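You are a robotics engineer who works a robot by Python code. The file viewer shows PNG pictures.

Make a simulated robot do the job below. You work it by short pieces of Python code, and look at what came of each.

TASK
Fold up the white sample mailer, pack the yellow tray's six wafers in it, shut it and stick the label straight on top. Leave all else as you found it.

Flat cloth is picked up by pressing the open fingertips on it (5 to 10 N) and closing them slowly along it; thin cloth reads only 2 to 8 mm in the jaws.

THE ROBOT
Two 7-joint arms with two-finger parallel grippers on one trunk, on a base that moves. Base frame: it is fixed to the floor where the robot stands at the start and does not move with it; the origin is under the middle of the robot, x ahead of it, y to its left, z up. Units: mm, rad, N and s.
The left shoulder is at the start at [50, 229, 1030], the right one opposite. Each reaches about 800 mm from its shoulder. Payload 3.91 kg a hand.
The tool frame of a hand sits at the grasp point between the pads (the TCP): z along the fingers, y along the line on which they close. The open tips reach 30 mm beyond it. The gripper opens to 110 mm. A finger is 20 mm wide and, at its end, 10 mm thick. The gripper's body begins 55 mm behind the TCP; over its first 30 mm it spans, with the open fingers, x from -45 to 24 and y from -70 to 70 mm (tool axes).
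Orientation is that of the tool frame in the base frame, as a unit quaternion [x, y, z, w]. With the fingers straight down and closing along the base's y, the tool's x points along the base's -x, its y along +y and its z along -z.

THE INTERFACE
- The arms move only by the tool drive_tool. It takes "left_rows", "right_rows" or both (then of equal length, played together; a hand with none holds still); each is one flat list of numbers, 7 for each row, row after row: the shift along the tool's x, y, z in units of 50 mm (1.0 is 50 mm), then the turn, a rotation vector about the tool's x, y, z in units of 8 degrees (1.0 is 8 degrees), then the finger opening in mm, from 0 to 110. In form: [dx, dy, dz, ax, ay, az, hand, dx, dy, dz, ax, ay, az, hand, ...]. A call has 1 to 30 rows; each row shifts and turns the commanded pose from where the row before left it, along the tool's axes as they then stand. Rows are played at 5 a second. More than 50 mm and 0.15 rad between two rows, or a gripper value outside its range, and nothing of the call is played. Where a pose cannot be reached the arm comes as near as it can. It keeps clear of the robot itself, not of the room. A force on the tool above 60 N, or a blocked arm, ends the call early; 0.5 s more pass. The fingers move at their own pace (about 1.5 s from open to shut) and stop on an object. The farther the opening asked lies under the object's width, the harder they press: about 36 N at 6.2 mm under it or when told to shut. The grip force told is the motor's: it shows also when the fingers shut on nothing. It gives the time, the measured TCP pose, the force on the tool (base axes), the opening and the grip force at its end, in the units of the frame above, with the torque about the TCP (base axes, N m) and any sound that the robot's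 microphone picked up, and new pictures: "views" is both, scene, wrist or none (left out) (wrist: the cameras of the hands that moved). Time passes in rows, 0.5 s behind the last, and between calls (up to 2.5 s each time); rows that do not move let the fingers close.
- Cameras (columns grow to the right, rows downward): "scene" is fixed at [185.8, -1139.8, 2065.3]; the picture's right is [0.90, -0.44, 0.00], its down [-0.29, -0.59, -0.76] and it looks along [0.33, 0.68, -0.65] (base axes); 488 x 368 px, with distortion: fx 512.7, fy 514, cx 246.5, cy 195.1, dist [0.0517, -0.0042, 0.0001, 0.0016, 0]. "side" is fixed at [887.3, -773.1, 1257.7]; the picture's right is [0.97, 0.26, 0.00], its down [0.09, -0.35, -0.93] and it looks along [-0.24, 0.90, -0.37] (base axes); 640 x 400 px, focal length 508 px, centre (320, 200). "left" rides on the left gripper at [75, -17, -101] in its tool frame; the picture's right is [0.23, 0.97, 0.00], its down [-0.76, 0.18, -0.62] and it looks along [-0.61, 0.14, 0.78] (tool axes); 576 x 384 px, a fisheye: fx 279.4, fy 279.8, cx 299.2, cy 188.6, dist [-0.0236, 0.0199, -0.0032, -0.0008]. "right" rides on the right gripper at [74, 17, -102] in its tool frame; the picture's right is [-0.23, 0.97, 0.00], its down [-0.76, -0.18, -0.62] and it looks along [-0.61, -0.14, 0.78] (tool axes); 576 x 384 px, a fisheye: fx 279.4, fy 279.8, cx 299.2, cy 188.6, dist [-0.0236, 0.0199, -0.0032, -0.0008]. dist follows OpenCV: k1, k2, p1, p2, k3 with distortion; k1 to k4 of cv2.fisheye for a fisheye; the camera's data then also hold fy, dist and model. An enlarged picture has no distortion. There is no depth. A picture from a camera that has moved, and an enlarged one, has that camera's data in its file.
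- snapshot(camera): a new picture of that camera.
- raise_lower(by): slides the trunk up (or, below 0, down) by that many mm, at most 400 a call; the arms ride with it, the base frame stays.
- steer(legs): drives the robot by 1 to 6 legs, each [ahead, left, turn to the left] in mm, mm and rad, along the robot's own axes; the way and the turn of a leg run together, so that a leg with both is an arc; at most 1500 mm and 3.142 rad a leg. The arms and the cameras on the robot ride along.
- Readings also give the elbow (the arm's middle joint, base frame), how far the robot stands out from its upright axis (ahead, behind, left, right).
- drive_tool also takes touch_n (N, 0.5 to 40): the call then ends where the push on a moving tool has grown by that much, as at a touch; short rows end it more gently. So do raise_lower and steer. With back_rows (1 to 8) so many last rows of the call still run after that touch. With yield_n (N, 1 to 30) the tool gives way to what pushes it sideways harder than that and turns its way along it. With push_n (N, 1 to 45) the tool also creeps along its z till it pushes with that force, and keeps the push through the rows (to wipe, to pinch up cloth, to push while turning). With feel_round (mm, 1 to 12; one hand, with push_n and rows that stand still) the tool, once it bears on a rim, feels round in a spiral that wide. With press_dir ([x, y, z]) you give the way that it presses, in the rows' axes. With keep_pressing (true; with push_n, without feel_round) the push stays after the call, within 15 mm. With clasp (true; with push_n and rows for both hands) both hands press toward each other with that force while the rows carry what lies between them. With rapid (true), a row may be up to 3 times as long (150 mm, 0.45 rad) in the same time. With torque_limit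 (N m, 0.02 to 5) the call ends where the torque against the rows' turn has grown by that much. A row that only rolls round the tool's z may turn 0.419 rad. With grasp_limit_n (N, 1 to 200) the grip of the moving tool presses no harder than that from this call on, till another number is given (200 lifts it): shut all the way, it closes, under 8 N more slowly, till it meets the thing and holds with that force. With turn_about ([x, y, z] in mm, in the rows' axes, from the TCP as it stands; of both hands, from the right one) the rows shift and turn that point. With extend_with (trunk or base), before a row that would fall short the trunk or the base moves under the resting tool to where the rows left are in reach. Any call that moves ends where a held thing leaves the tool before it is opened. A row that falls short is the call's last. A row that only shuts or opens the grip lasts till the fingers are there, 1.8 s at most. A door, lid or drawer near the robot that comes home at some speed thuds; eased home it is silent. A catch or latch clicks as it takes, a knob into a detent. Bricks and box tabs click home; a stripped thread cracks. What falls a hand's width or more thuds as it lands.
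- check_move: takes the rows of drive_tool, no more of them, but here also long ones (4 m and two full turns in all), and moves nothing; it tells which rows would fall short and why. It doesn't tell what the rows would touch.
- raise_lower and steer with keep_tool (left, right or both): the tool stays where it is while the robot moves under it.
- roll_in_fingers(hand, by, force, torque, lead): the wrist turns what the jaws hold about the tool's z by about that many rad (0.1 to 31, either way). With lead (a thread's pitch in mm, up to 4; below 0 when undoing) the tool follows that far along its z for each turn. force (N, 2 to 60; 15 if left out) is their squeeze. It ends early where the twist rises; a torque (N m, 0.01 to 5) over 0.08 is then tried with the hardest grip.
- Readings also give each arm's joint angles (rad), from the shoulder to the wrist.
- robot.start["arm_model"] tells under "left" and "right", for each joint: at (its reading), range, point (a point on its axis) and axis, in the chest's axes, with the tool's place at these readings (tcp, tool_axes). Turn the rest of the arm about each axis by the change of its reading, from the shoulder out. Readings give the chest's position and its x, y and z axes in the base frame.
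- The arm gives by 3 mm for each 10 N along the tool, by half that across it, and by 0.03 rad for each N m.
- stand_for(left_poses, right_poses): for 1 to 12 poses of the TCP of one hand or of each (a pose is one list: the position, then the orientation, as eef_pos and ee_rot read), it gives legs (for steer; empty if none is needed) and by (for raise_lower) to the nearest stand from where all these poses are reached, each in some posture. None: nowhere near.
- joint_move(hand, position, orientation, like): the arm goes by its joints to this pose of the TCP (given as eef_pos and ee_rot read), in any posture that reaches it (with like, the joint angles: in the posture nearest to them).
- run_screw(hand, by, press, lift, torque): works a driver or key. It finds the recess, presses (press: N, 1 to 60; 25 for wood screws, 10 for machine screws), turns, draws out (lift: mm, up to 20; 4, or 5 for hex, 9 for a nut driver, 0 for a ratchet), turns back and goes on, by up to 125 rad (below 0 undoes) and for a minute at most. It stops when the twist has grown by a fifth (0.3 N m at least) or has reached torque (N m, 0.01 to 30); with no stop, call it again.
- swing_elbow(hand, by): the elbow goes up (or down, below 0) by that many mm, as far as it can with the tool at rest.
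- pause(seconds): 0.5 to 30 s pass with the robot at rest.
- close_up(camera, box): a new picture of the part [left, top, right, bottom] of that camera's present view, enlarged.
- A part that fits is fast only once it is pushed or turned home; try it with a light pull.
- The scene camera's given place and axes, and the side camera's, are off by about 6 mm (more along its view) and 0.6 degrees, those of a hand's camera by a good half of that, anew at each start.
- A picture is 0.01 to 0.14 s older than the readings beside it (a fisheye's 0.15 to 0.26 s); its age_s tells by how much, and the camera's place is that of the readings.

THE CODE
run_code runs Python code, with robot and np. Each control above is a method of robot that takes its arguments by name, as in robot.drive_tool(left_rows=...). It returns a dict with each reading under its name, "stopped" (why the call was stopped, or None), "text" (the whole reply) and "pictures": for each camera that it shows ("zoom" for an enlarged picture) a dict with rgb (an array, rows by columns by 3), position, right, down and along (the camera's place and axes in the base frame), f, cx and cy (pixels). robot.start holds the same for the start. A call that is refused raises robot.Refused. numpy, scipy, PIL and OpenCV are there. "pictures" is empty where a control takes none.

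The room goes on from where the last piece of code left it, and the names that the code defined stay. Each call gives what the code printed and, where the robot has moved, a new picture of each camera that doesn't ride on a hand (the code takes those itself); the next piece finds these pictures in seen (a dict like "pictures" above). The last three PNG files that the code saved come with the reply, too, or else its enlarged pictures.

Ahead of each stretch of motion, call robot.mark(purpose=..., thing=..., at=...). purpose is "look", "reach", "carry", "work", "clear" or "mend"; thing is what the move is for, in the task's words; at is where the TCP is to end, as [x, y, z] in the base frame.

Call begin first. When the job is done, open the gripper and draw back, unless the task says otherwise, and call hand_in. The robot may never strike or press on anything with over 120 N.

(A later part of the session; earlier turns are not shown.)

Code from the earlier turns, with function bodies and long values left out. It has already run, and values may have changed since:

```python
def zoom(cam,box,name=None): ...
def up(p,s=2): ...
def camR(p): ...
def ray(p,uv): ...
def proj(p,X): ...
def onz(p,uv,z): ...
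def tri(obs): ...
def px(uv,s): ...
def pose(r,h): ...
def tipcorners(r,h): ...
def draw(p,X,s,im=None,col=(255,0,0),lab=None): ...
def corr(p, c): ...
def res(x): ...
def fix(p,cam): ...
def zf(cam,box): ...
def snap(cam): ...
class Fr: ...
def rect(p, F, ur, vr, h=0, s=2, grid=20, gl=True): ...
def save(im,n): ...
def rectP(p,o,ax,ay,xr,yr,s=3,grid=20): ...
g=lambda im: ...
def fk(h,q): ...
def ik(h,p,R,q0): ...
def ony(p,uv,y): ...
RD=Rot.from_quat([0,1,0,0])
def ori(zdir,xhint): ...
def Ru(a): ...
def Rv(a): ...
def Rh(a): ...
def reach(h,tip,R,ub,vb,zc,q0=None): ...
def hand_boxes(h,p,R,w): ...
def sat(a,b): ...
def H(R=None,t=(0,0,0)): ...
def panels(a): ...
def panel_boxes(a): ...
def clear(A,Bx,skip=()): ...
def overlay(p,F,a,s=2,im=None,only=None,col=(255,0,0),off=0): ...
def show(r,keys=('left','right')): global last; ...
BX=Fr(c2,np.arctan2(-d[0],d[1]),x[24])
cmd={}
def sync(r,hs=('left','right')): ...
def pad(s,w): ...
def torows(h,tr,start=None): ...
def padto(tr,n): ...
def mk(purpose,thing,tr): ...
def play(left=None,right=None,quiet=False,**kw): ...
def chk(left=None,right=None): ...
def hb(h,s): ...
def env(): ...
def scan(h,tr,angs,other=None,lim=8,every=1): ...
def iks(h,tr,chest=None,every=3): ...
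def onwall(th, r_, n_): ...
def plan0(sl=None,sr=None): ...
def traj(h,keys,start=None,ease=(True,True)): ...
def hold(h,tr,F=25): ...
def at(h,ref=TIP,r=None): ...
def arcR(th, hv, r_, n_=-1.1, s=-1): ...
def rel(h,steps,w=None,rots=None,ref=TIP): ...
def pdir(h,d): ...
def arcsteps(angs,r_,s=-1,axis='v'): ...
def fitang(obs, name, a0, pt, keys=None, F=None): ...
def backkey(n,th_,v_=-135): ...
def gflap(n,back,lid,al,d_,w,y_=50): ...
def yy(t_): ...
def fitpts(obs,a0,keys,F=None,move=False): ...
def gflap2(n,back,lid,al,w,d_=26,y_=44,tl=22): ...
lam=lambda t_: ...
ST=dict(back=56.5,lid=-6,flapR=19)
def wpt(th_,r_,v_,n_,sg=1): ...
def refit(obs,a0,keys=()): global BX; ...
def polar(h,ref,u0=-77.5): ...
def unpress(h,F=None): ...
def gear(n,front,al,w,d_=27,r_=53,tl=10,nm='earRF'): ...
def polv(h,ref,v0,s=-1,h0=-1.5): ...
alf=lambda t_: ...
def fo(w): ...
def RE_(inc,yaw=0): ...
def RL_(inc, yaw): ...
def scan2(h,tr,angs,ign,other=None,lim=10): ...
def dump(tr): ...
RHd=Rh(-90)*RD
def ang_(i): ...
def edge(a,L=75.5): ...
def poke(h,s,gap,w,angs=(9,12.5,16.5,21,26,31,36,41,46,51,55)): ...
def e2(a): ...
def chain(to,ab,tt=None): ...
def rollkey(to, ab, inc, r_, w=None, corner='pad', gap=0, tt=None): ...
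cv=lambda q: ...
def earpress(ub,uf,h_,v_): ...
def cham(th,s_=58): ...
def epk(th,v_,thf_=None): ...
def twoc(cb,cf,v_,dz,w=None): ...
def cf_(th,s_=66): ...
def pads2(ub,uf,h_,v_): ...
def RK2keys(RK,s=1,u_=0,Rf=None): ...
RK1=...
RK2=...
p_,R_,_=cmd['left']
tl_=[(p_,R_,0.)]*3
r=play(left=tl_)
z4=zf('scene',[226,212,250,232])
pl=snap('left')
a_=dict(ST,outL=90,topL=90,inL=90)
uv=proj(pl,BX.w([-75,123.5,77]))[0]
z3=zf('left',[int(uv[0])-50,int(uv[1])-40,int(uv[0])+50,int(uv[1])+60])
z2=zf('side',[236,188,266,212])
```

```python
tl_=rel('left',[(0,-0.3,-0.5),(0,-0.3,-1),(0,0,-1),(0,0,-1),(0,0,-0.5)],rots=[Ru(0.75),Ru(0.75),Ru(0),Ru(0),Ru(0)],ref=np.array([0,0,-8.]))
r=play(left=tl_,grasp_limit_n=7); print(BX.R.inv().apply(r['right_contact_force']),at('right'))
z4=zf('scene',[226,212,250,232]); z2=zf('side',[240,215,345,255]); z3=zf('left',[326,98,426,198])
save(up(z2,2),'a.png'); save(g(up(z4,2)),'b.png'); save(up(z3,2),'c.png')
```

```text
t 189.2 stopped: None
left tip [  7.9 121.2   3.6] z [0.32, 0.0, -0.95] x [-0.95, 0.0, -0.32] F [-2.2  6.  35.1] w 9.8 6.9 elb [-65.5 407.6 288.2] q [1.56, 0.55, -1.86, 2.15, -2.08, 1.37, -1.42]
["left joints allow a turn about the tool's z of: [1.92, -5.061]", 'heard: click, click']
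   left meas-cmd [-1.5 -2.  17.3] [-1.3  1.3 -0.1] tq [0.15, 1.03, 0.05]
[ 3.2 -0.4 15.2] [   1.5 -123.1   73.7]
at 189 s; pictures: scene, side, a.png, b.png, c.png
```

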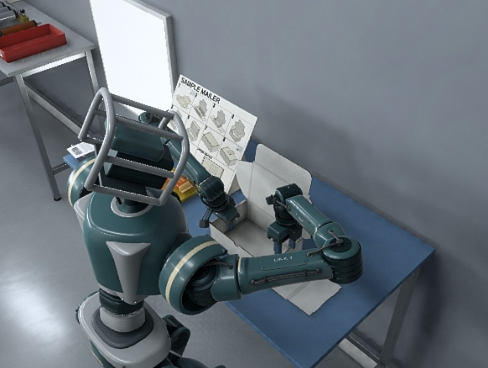

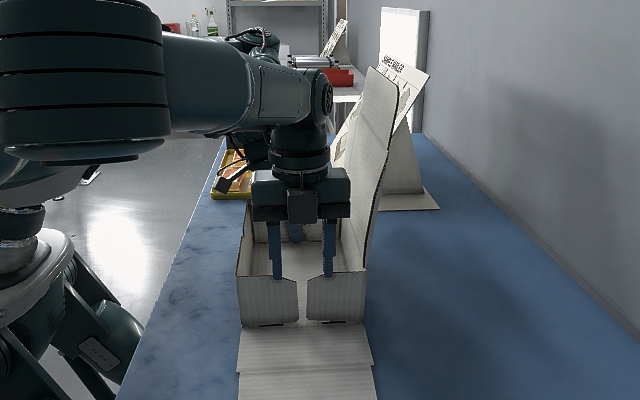

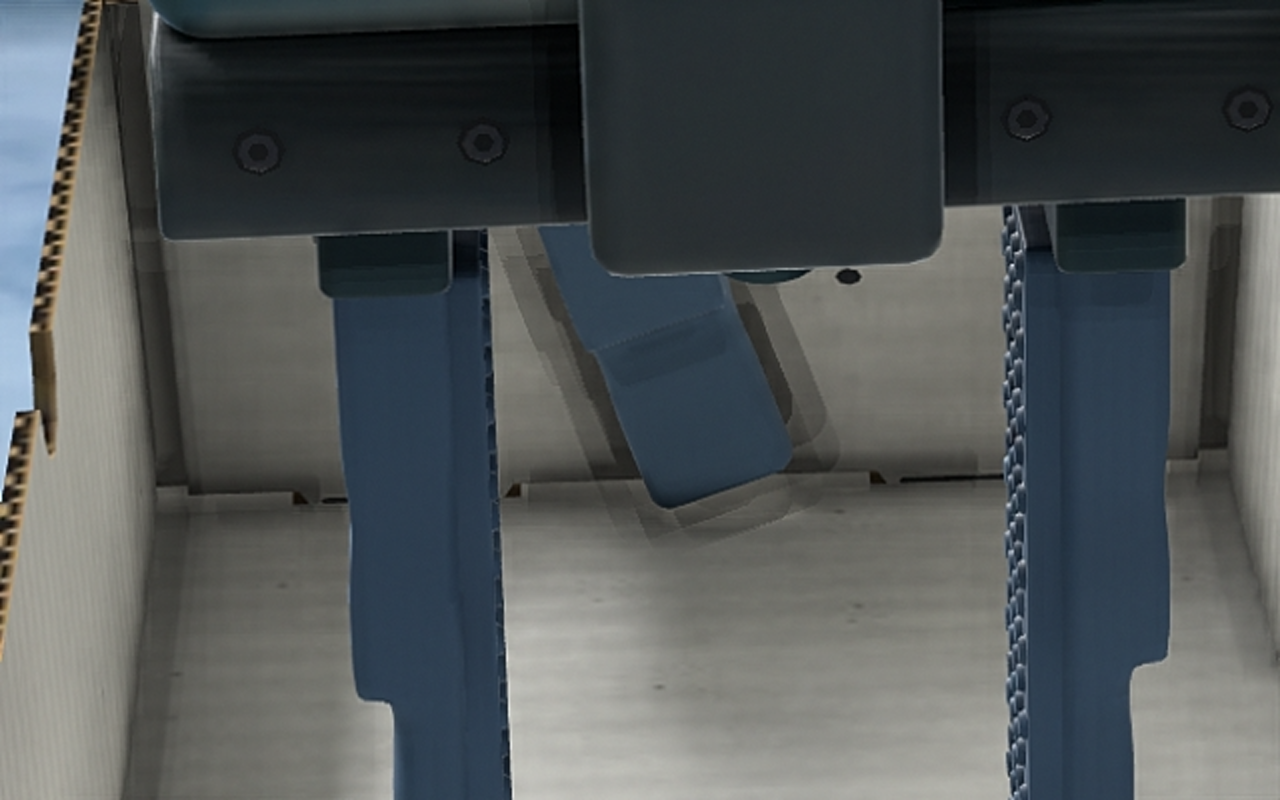

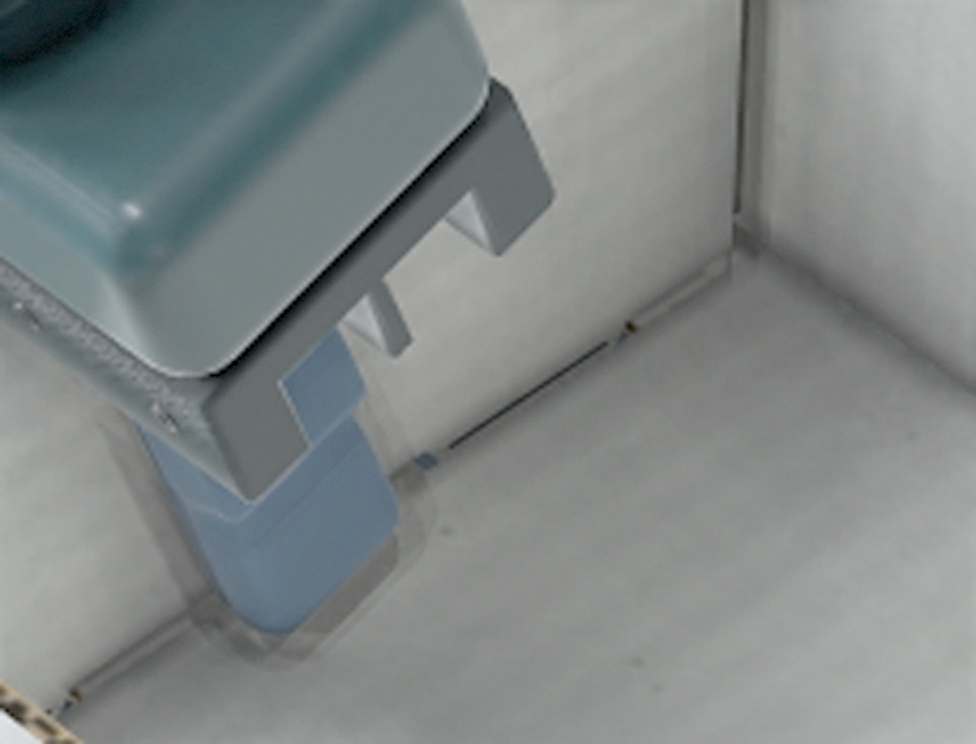

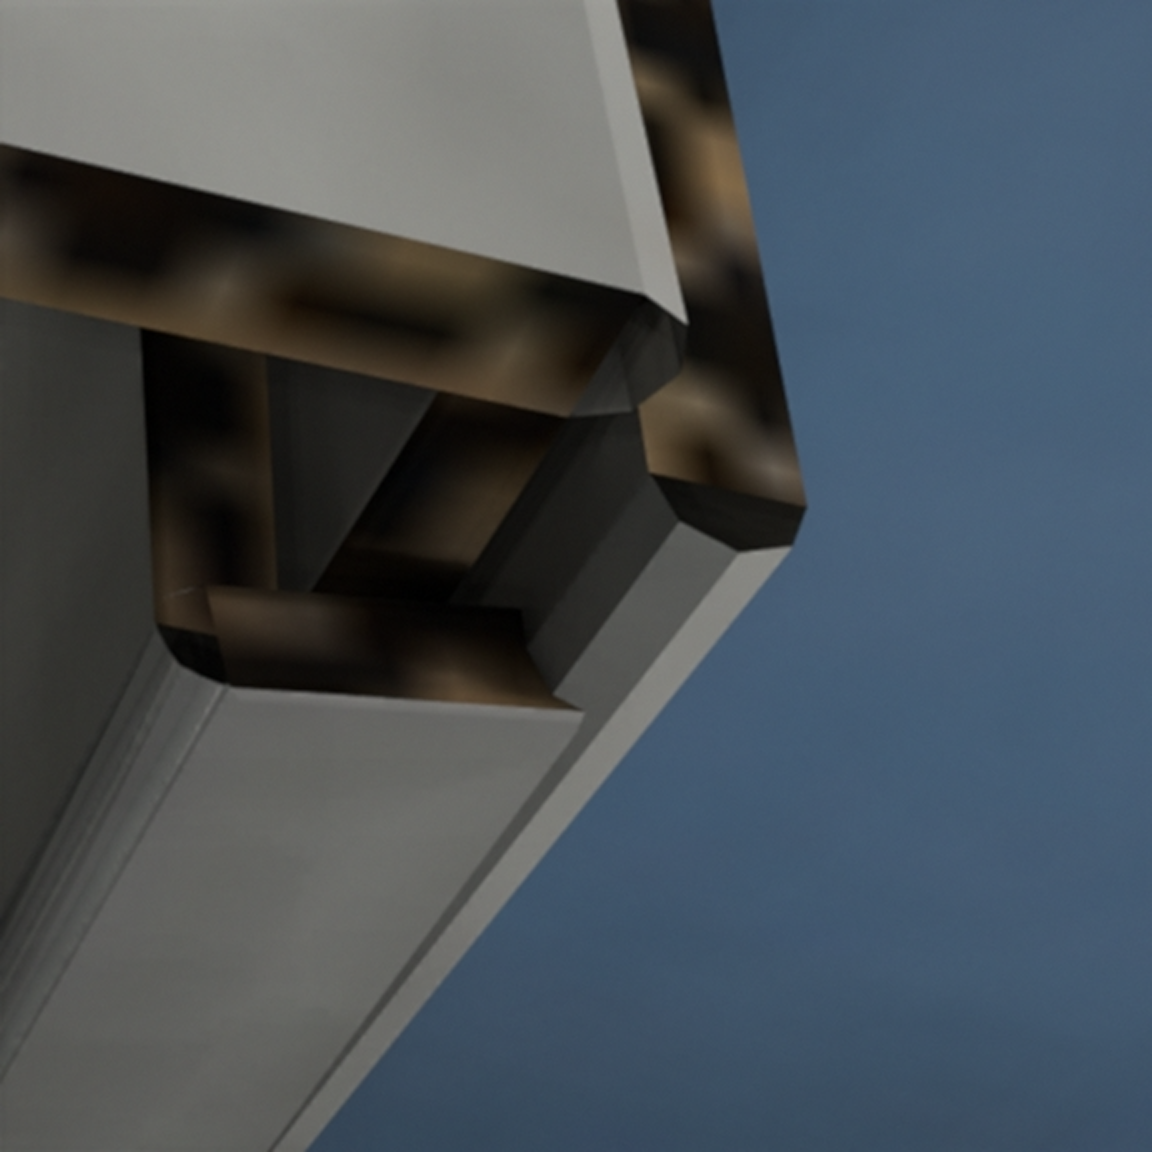

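```python
tl_=rel('left',[(0,-0.4,-1.5),(0,-0.4,-1.5),(0,0,-1.5)],rots=[Rv(-1.5),Rv(-1.5),Rv(-1)],ref=np.array([14,0,-55.]))
r=play(left=tl_); print(BX.R.inv().apply(r['right_contact_force']),at('right'))
z4=zf('scene',[226,212,250,232]); z2=zf('side',[240,215,345,255]); pl=snap('left'); uv=proj(pl,BX.w([-72,123.5,77]))[0]
z3=zf('left',[int(uv[0])-50,int(uv[1])-50,int(uv[0])+50,int(uv[1])+50])
save(up(z2,2),'a.png'); save(g(up(z4,2)),'b.png'); save(up(z3,2),'c.png')
```

```text
t 190.1 stopped: None
left tip [  9.5 122.9   3.8] z [0.35, 0.0, -0.94] x [-0.94, 0.0, -0.35] F [-1.  10.2 42.4] w 9.8 7.9 elb [-65.5 407.6 288.2] q [1.55, 0.55, -1.87, 2.16, -2.12, 1.37, -1.4]
["left joints allow a turn about the tool's z of: [2.094, -5.061]"]
   left meas-cmd [-3.9  0.4 19.4] [-1.3  3.5 -0. ] tq [0.14, 2.15, 0.04]
[ 4.  -0.1 15.2] [   1.4 -123.1   73.8]
at 190 s; pictures: scene, side, a.png, b.png, c.png
```

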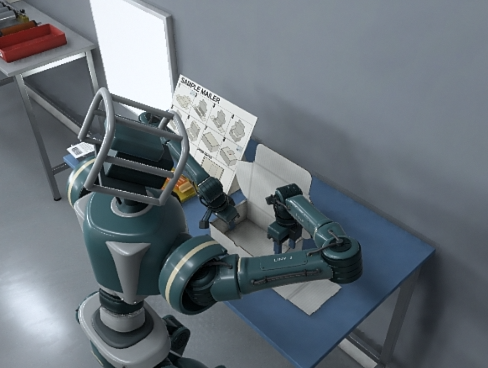

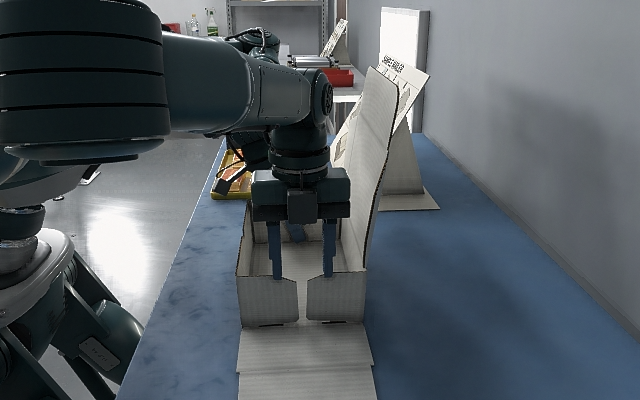

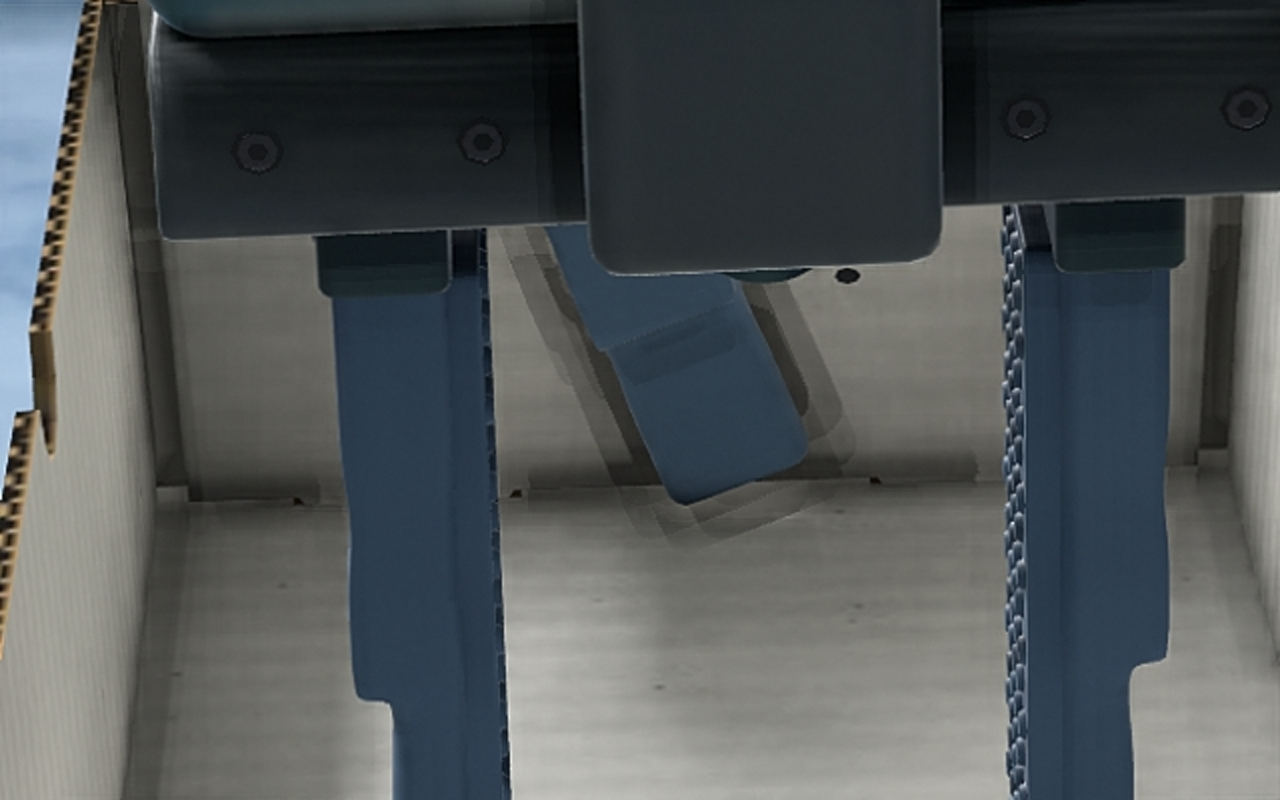

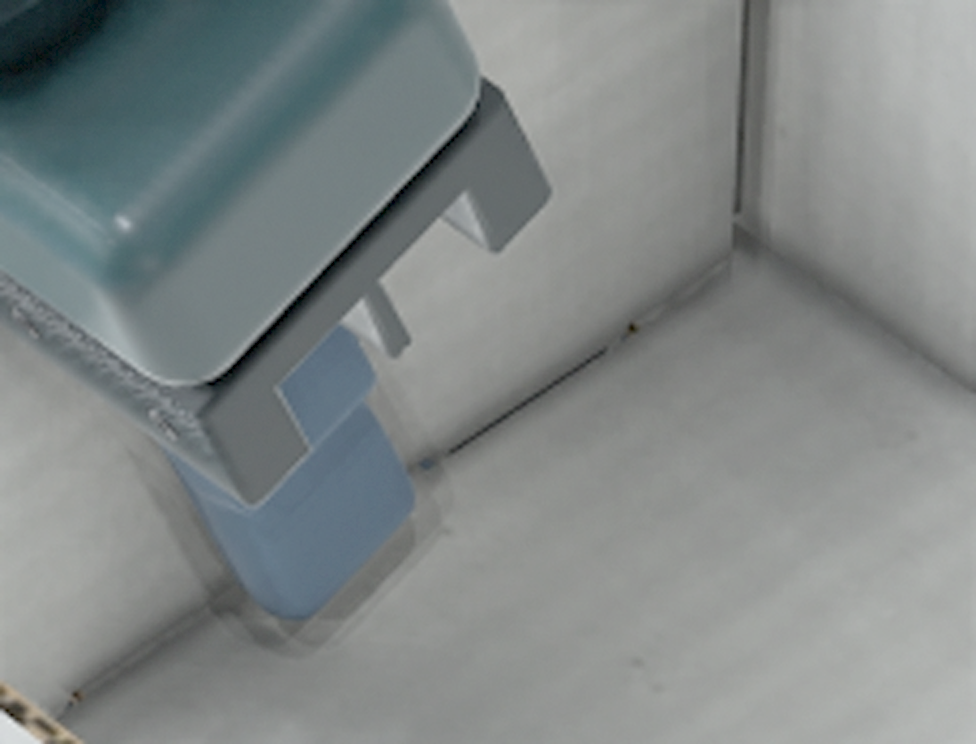

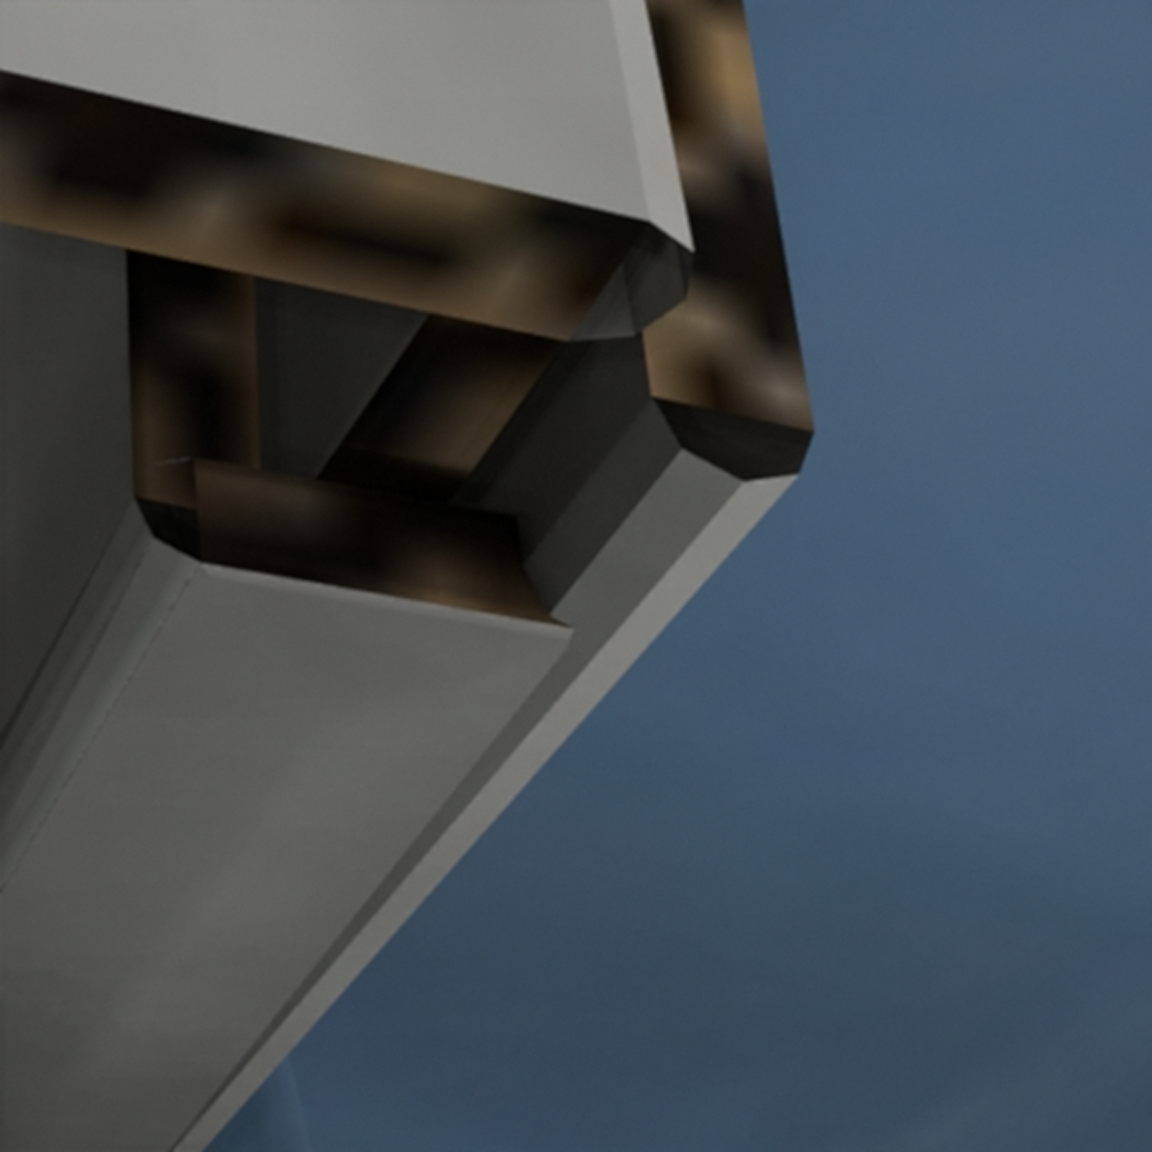

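```python
ST.update(outL=90,topL=90,inL=90)
def RR_(inc,yaw=0): return Rh(yaw)*Ru(90-inc)*RD
RPr=RR_(87.7); WP=110
tr_=traj('right',[(2,(0,-124,90),RHd,52),(3,(-8,-165,98),Rh(-68)*RD,60),(4,(-6,-222,70),Rh(-36)*RD,85),(4,(0,-289,18),Rh(-4)*RPr,WP,pad(-1,WP)),(2,(0,-291,5),RPr,WP,pad(-1,WP))])
torows('right',tr_); scan('right',tr_,dict(ST,lid=-3))
kk=RK2keys(RK1+RK2,s=-1,Rf=RR_); tt=traj('right',[(6,(0,-290,46),RR_(50),0)]+kk,start=tr_[-1]); iks('right',tr_+tt,every=3)
pl_,Rl_,_=cmd['left']
tl_=rel('left',[(0.7,0.5,2.2)]*4,rots=[Rv(0.5)]*4,ref=np.array([14,0,-55.]))
chk(right=tr_+tt)
```

```text
0 [(-0.4, 'f+', 'earRB'), (-0.4, 'f-', 'earRF')]
14 [(5.0, 'f-', 'inR')]
0 47 49 [254.6  26.8] 0 {'rho': 128.1, 'gap': -29.8, 'wq': 45.4}
14 72 44 [233.3  58.7] 0 {'rho': 118.2, 'gap': -34.1, 'wq': 39.3}
32 100 38 [206.4  74.7] 28 {'rho': 109.6, 'gap': -9.8, 'wq': 37.9}
49 125 34 [174.   76.4] 56 {'rho': 82.7, 'gap': 10.3, 'wq': 45.4}
64 150 38 [139.8  78.7] 56 {'rho': 65.6, 'gap': 0.4, 'wq': 55.5}
75 168 47 [121.3  73.5] 56 {'rho': 58.0, 'gap': -1.2, 'wq': 57.3}
83 188 59 [110.2  63.6] 56 {'rho': 51.2, 'gap': -0.0, 'wq': 56.1}
88 210 72 [105.9  52. ] 49.8 {'rho': 45.9, 'gap': 0.0, 'wq': 49.8}
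89.5 230 84 [107.6  40.1] 41.7 {'rho': 39.4, 'gap': -0.0, 'wq': 41.7}
90 246 90 [112.1  29.4] 31.9 {'rho': 30.9, 'gap': 0.0, 'wq': 31.9}
0 [1.84, 0.76, -1.89, 2.03, -1.45, 1.37, -0.37] 0.0 elbow [-114.5 -395.9  356.5]
3 [1.88, 0.85, -1.87, 2.07, -1.42, 1.42, -0.68] 0.0 elbow [-135.4 -416.8  359.6]
6 [1.87, 1.0, -1.89, 2.08, -1.46, 1.44, -1.22] 0.0 elbow [-169.3 -447.3  346.6]
9 [1.82, 1.08, -1.93, 2.06, -1.53, 1.38, -1.73] 0.0 elbow [-185.6 -460.2  331.6]
12 [1.74, 1.08, -1.97, 2.0, -1.58, 1.28, -2.2] 0.0 elbow [-184.6 -461.   317.8]
15 [1.7, 1.16, -1.96, 1.98, -1.51, 1.2, -2.39] 0.0 elbow [-206.1 -473.2  309.4]
18 [1.66, 1.35, -1.89, 1.82, -1.14, 1.17, -2.85] 0.0 elbow [-260.  -494.3  300. ]
21 [0.54, 1.3, -0.63, 1.69, -1.12, 1.38, -2.97] 0.1 elbow [-282.  -490.8  225. ]
24 [0.53, 1.25, -0.64, 1.76, -1.12, 1.32, -2.91] 0.0 elbow [-276.3 -486.4  213.4]
27 [0.53, 1.23, -0.6, 1.8, -1.0, 1.29, -2.87] 0.0 elbow [-272.6 -483.7  207.6]
30 [0.56, 1.15, -0.64, 1.88, -1.07, 1.21, -2.75] 0.0 elbow [-257.4 -473.2  189.7]
33 [0.68, 1.07, -0.71, 1.97, -1.27, 1.25, -2.53] 0.0 elbow [-232.5 -461.8  184.2]
36 [0.84, 0.95, -0.84, 2.03, -1.54, 1.41, -2.26] 0.0 elbow [-192.4 -439.7  181.2]
39 [1.0, 0.79, -1.01, 2.04, -1.77, 1.67, -2.05] 0.0 elbow [-144.6 -403.5  183.1]
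42 [1.06, 0.69, -1.13, 2.01, -1.89, 1.81, -1.97] 0.0 elbow [-122.  -379.5  183.7]
42 [1.06, 0.69, -1.13, 2.01, -1.89, 1.81, -1.97] 0.0 elbow [-122.  -379.5  183.7]
every row is in reach
at 190 s; pictures: scene, side
```

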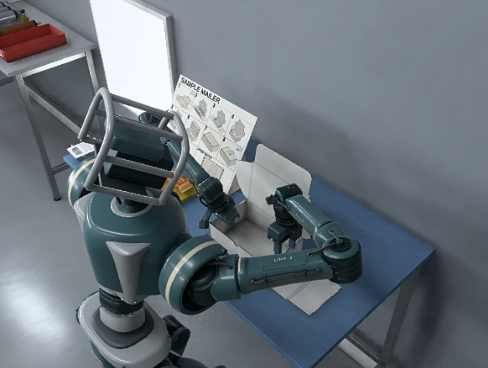

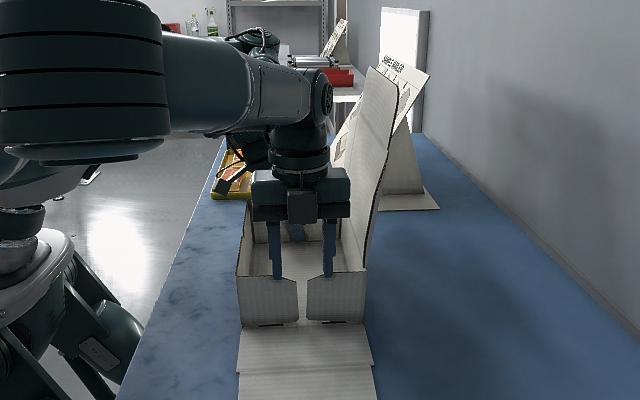

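```python
mk('reach','free edge of the right end flap',tr_)
r=play(left=tl_,right=tr_)
z2=zf('side',[215,185,425,400]); pr=snap('right'); z4=zf('scene',[200,150,370,330])
save(overlay(z2,BX,ST,2),'a.png'); save(overlay(pr,BX,ST,2,off=1.5),'b.png'); save(overlay(z4,BX,ST,2),'c.png')
```

```text
t 194.0 stopped: None
left tip [ 10.2 123.    5.1] z [0.35, -0.0, -0.94] x [-0.94, 0.01, -0.35] F [-7.3  0.9 28.5] w 9.5 6.9 elb [-67.6 410.2 288.5] q [1.56, 0.56, -1.87, 2.17, -2.11, 1.37, -1.41]
right tip [   0.7 -236.7    7.8] z [0.0, 0.05, -1.0] x [-1.0, 0.0, -0.0] F [ 0.2 -0.2  0.1] w 109.8 0.0 elb [-188.5 -460.6  309.1] q [1.71, 1.1, -1.97, 2.0, -1.6, 1.26, -2.27]
["left joints allow a turn about the tool's z of: [2.094, -5.236]", "right joints allow a turn about the tool's z of: [5.236, -0.698]"]
   left meas-cmd [-4.4 -1.3 13.1] [-1.4  1.7 -0.5] tq [0.05, 1.04, 0.05]
   right meas-cmd [ 0.6 -0.8  0.6] [ 0.3 -0.2 -0.1] tq [0.03, 0.02, -0.01]
at 194 s; pictures: scene, side, a.png, b.png, c.png
```

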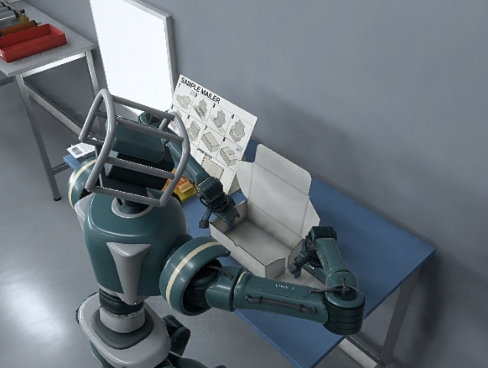

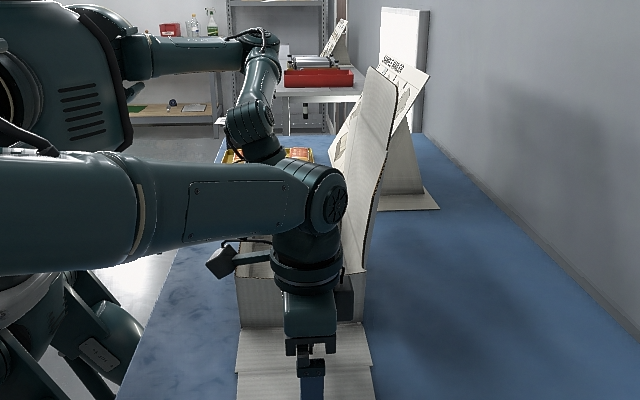

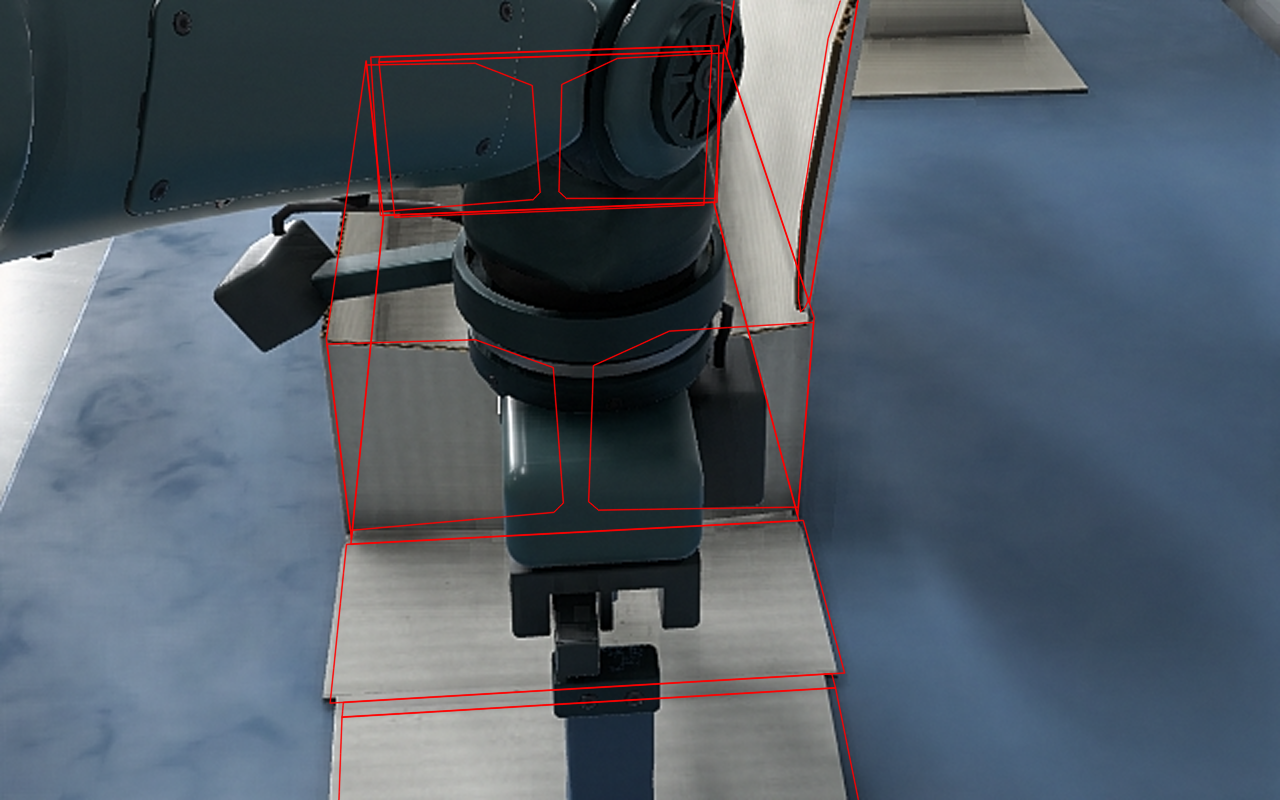

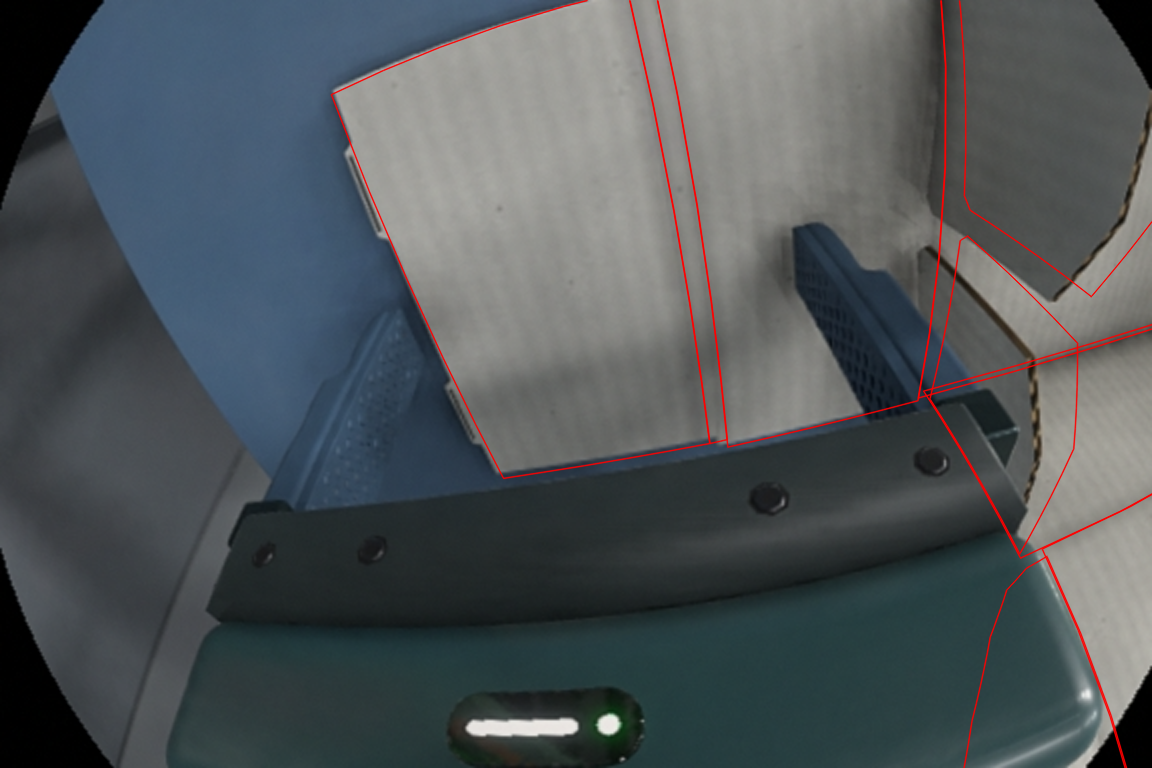

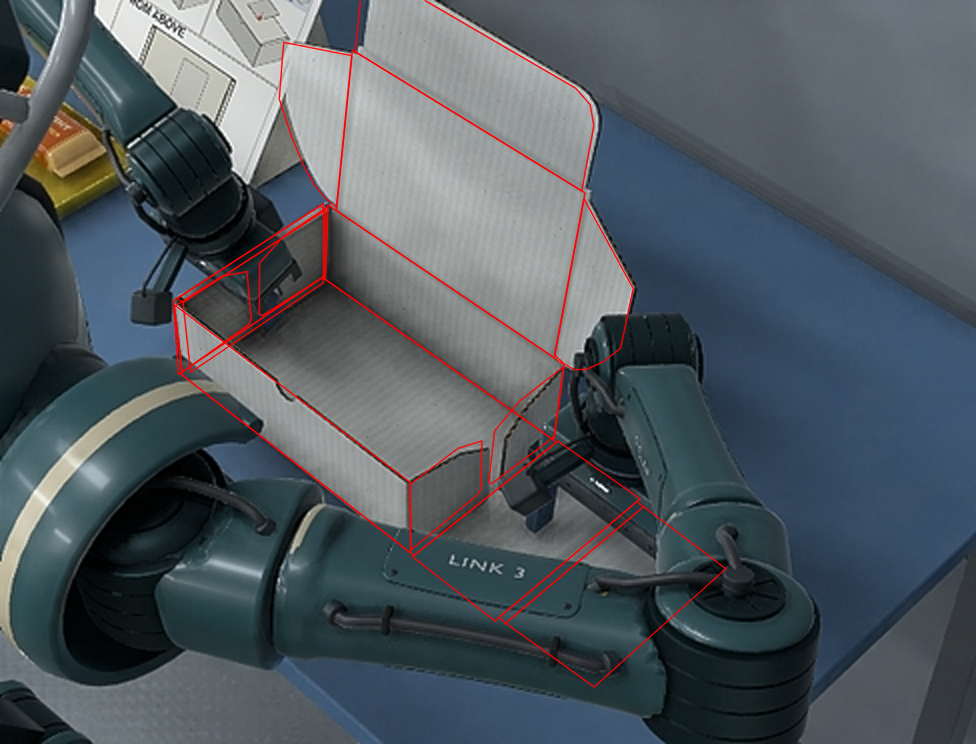

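```python
P=panels(ST); print([np.round((P['outR'][0]@np.r_[79.5,y_,0,1])[:3]) for y_ in(79,-79)])
obs=[(z2,2,(323,698),'outR',(79.5,-79,1.5)),(z2,2,(836,673),'outR',(79.5,79,1.5)),(pr,2,(332,92),'inR',(75.5,-72,1.5)),(pr,2,(499,474),'inR',(75.5,72,1.5)),
     (z2,2,(324,338),'front',(79,123.5,0)),(z4,2,(178,301),'front',(79,-123.5,0)),(z4,2,(409,481),'front',(79,123.5,0))]
ST.update(refit(obs,ST,['front']))
print(at('right',pad(-1,WP)),at('left'))
zl=zf('right',[150,110,270,230]); save(overlay(zl,BX,ST,2,off=1.5),'a.png')
```

```text
[array([  79., -206.,   -2.]), array([ -79., -206.,   -2.])]
{'front': 88.1, 'du': -0.2, 'dv': -1.4, 'dyaw': -0.4} [ 0.6  1.5  2.3 -0.  -0.1 -3.1  1.2  0.2  0.7  0.8 -1.1  1.4  0.7  0.9]
BX in T [ 1.3 -4.3  0.6] 1.01
[   2.7 -290.2    5.3] [  9.6 124.5   5.1]
at 194 s; pictures: a.png
```

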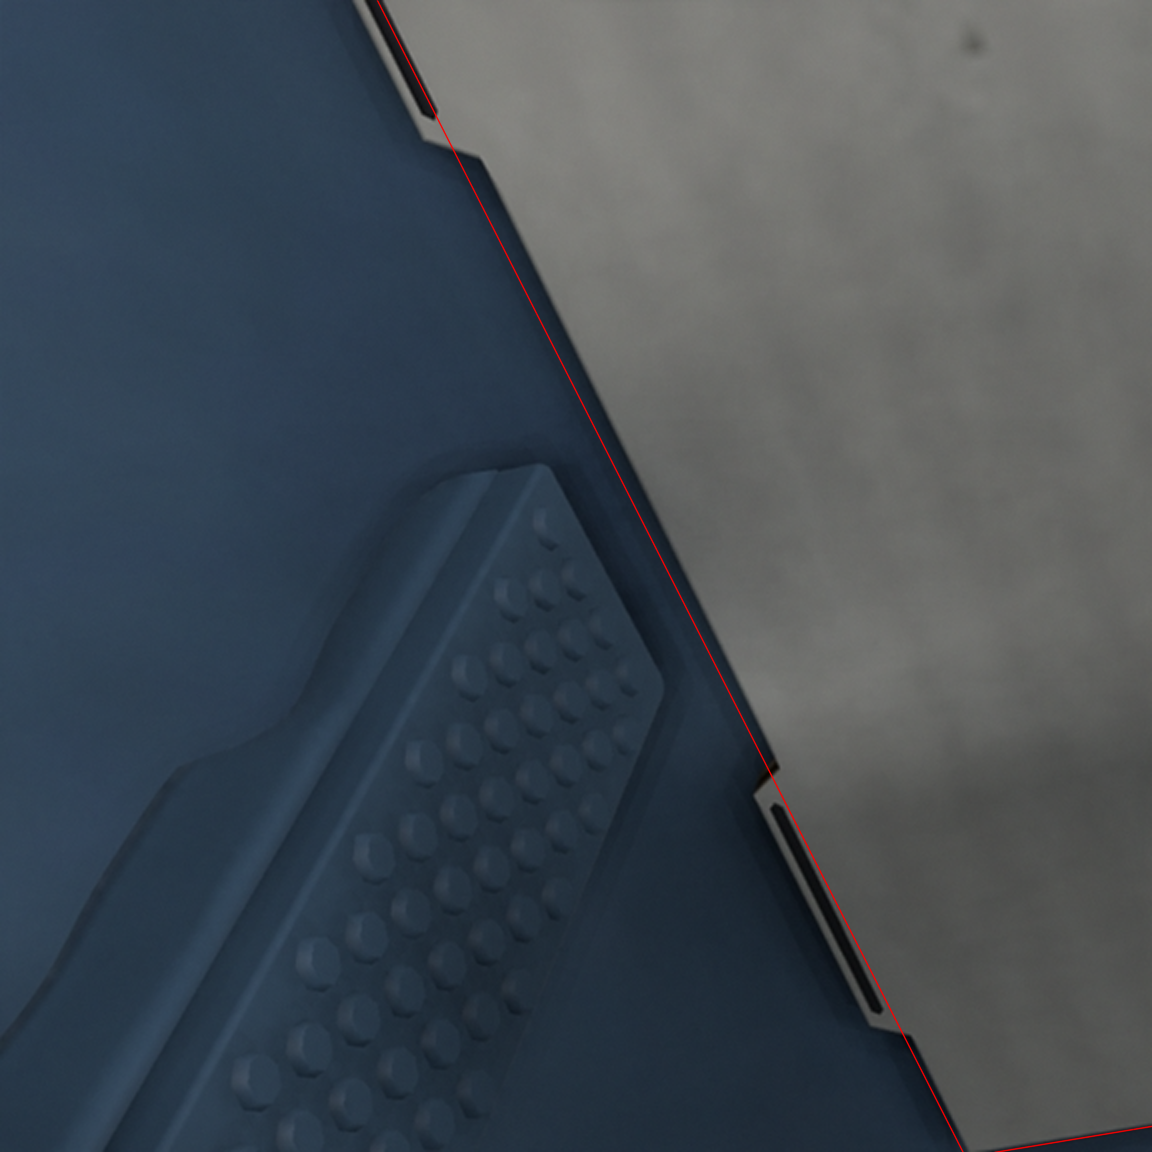

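```python
WP=90; RPr=RR_(87.3)
tt=traj('right',[(2,(1,-291,2.5),RPr,WP,pad(-1,WP))],ease=(True,False))
p_,R_,w_=tt[-1]; tt+=[(p_-np.array([0,0,1.5*k]),R_,w_) for k in range(1,8)]
mk('reach','free edge of the right end flap',tt[:5])
r=play(right=tt,touch_n=3)
print(at('right',pad(-1,WP)),at('right',pad(1,WP)))
zl=zf('right',[160,100,280,220]); save(overlay(zl,BX,ST,2,off=1.5),'a.png')
```

```text
t 196.1 stopped: stopped in row 8 (right hand): the force on the tool changed by as much as was asked; the commanded pose now lies on the row's line, as far along as the tool got
right tip [   2.2 -246.9    0.1] z [-0.0, 0.05, -1.0] x [-1.0, -0.01, 0.0] F [-2.1 -0.9  2. ] w 89.6 0.1 elb [-193.2 -470.7  305.1] q [1.7, 1.13, -1.97, 1.99, -1.6, 1.25, -2.31]
["right joints allow a turn about the tool's z of: [5.236, -0.698]", "stopped in row 8 (right hand): the force on the tool changed by as much as was asked; the commanded pose now lies on the row's line, as far along as the tool got"]
   right meas-cmd [0. 0. 0.] [0. 0. 0.] tq [-0.06, 0.04, -0.07]
[   2.4 -291.9   -2.1] [   2.  -202.     2.4]
at 196 s; pictures: scene, side, a.png
```

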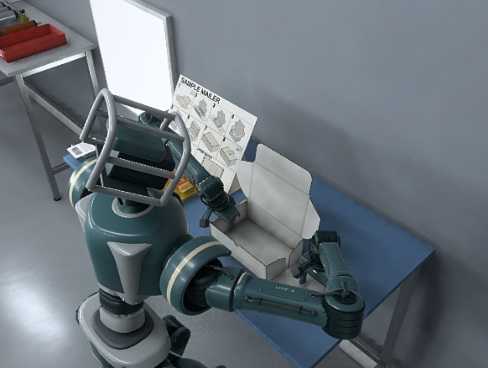

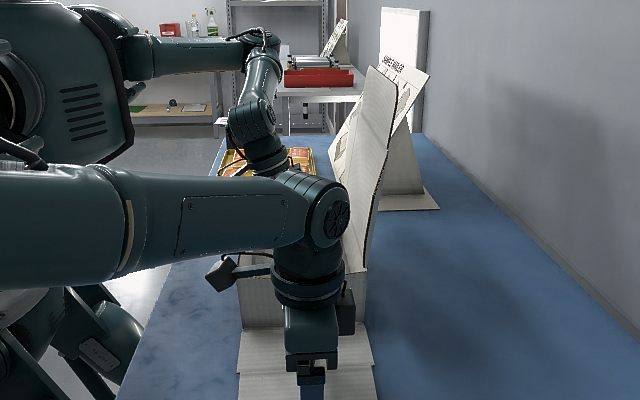

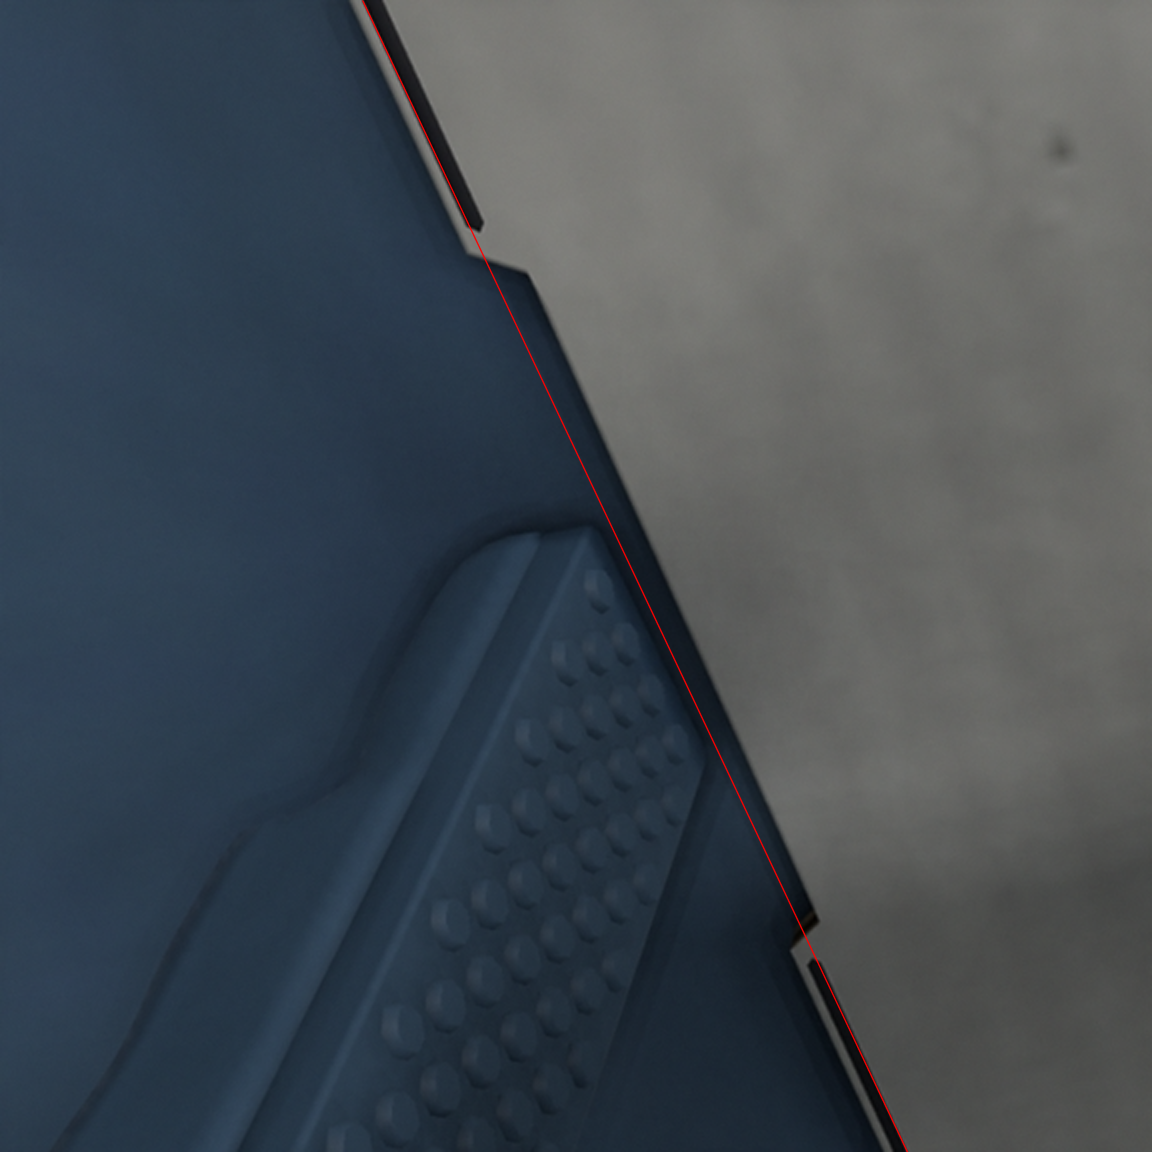

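```python
tr=rel('right',[(0,1.5,0),(0,.5,0),(0,0,0),(0,0,0),(0,0,-3),(0,0,-3),(0,0,0),(0,0,4),(0,0,4),(0,.1,3),(0,.4,4),(0,.7,5),(0,.9,5)])
mk('work','lift the inner wall of the right end flap',tr)
r=play(right=tr,push_n=8,press_dir=pdir('right',(0,1,0))); print(at('right',pad(-1,WP)))
F_=BX.R.inv().apply(r['right_contact_force'])
if F_[1]<-4:
    D=np.diff(np.array([edge(a) for a in (13.5,17.5,22,28,35,42,49,55)]),axis=0)
    tr=rel('right',[(0,-d[0],d[1]) for d in D])
    r=play(right=tr,push_n=14,press_dir=pdir('right',(0,np.cos(0.66),-np.sin(0.66)))); q_=at('right',pad(-1,WP)); print(q_)
    F_=BX.R.inv().apply(r['right_contact_force'])
    if np.linalg.norm(F_)>2.5:
        a0=np.degrees(np.arctan2(q_[2]+1.5,-q_[1]-212.5)); r0=np.hypot(q_[2]+1.5,-q_[1]-212.5); print(a0,r0)
        Rq=BX.R.inv()*cmd['right'][1]
        ks=[(1,(q_[0],-212.5-rr*np.cos(np.radians(a)),-1.5+rr*np.sin(np.radians(a))),Rq,w,pad(-1,w)) for a,rr,w in zip(np.linspace(a0,90,6)[1:],np.linspace(r0,r0-1,6)[1:],(90,84,76,68,60))]
        tr=traj('right',ks); r=play(right=tr); print(at('right',pad(-1,60)))
z4=zf('scene',[260,240,360,320]); pr=snap('right'); a_=dict(ST,inR=88)
save(overlay(z4,BX,a_,2,only=('inR','topR','outR')),'c.png'); save(overlay(pr,BX,a_,2,only=('inR','topR','outR')),'b.png')
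```

```text
t 199.1 stopped: None
right tip [   3.4 -239.8   17.7] z [-0.0, 0.04, -1.0] x [-1.0, -0.0, 0.0] F [ 2.1 -7.1  1.1] w 90.5 3.2 elb [-189.8 -466.9  310.3] q [1.72, 1.11, -1.94, 2.01, -1.58, 1.3, -2.28]
["right joints allow a turn about the tool's z of: [5.236, -0.698]"]
   right meas-cmd [0. 0. 0.] [0. 0. 0.] tq [-0.25, -0.03, -0.02]
[   3.6 -284.7   15.9]
t 200.9 stopped: None
right tip [   2.1 -202.9   61.2] z [-0.0, 0.05, -1.0] x [-1.0, -0.0, 0.0] F [ 0.6 -2.3  1.7] w 90.1 1.6 elb [-172.3 -451.5  327.1] q [1.78, 1.03, -1.87, 2.05, -1.5, 1.38, -2.18]
["right joints allow a turn about the tool's z of: [5.061, -0.698]"]
   right meas-cmd [0. 0. 0.] [0. 0. 0.] tq [-0.1, -0.03, -0.01]
[   2.3 -247.8   59.2]
59.80588440478633 70.24076091916996
t 202.3 stopped: None
right tip [   3.  -182.7   69. ] z [-0.0, 0.05, -1.0] x [-1.0, -0.0, 0.0] F [-0.4 -1.8  0.4] w 59.9 1.1 elb [-158.5 -442.9  330.3] q [1.79, 0.98, -1.85, 2.05, -1.48, 1.39, -2.12]
["right joints allow a turn about the tool's z of: [5.061, -0.873]"]
   right meas-cmd [ 0.8 -0.2 -0.1] [-0.  0. -0.] tq [-0.06, 0.03, -0.05]
[   3.1 -212.7   67.7]
at 202 s; pictures: scene, side, c.png, b.png
```

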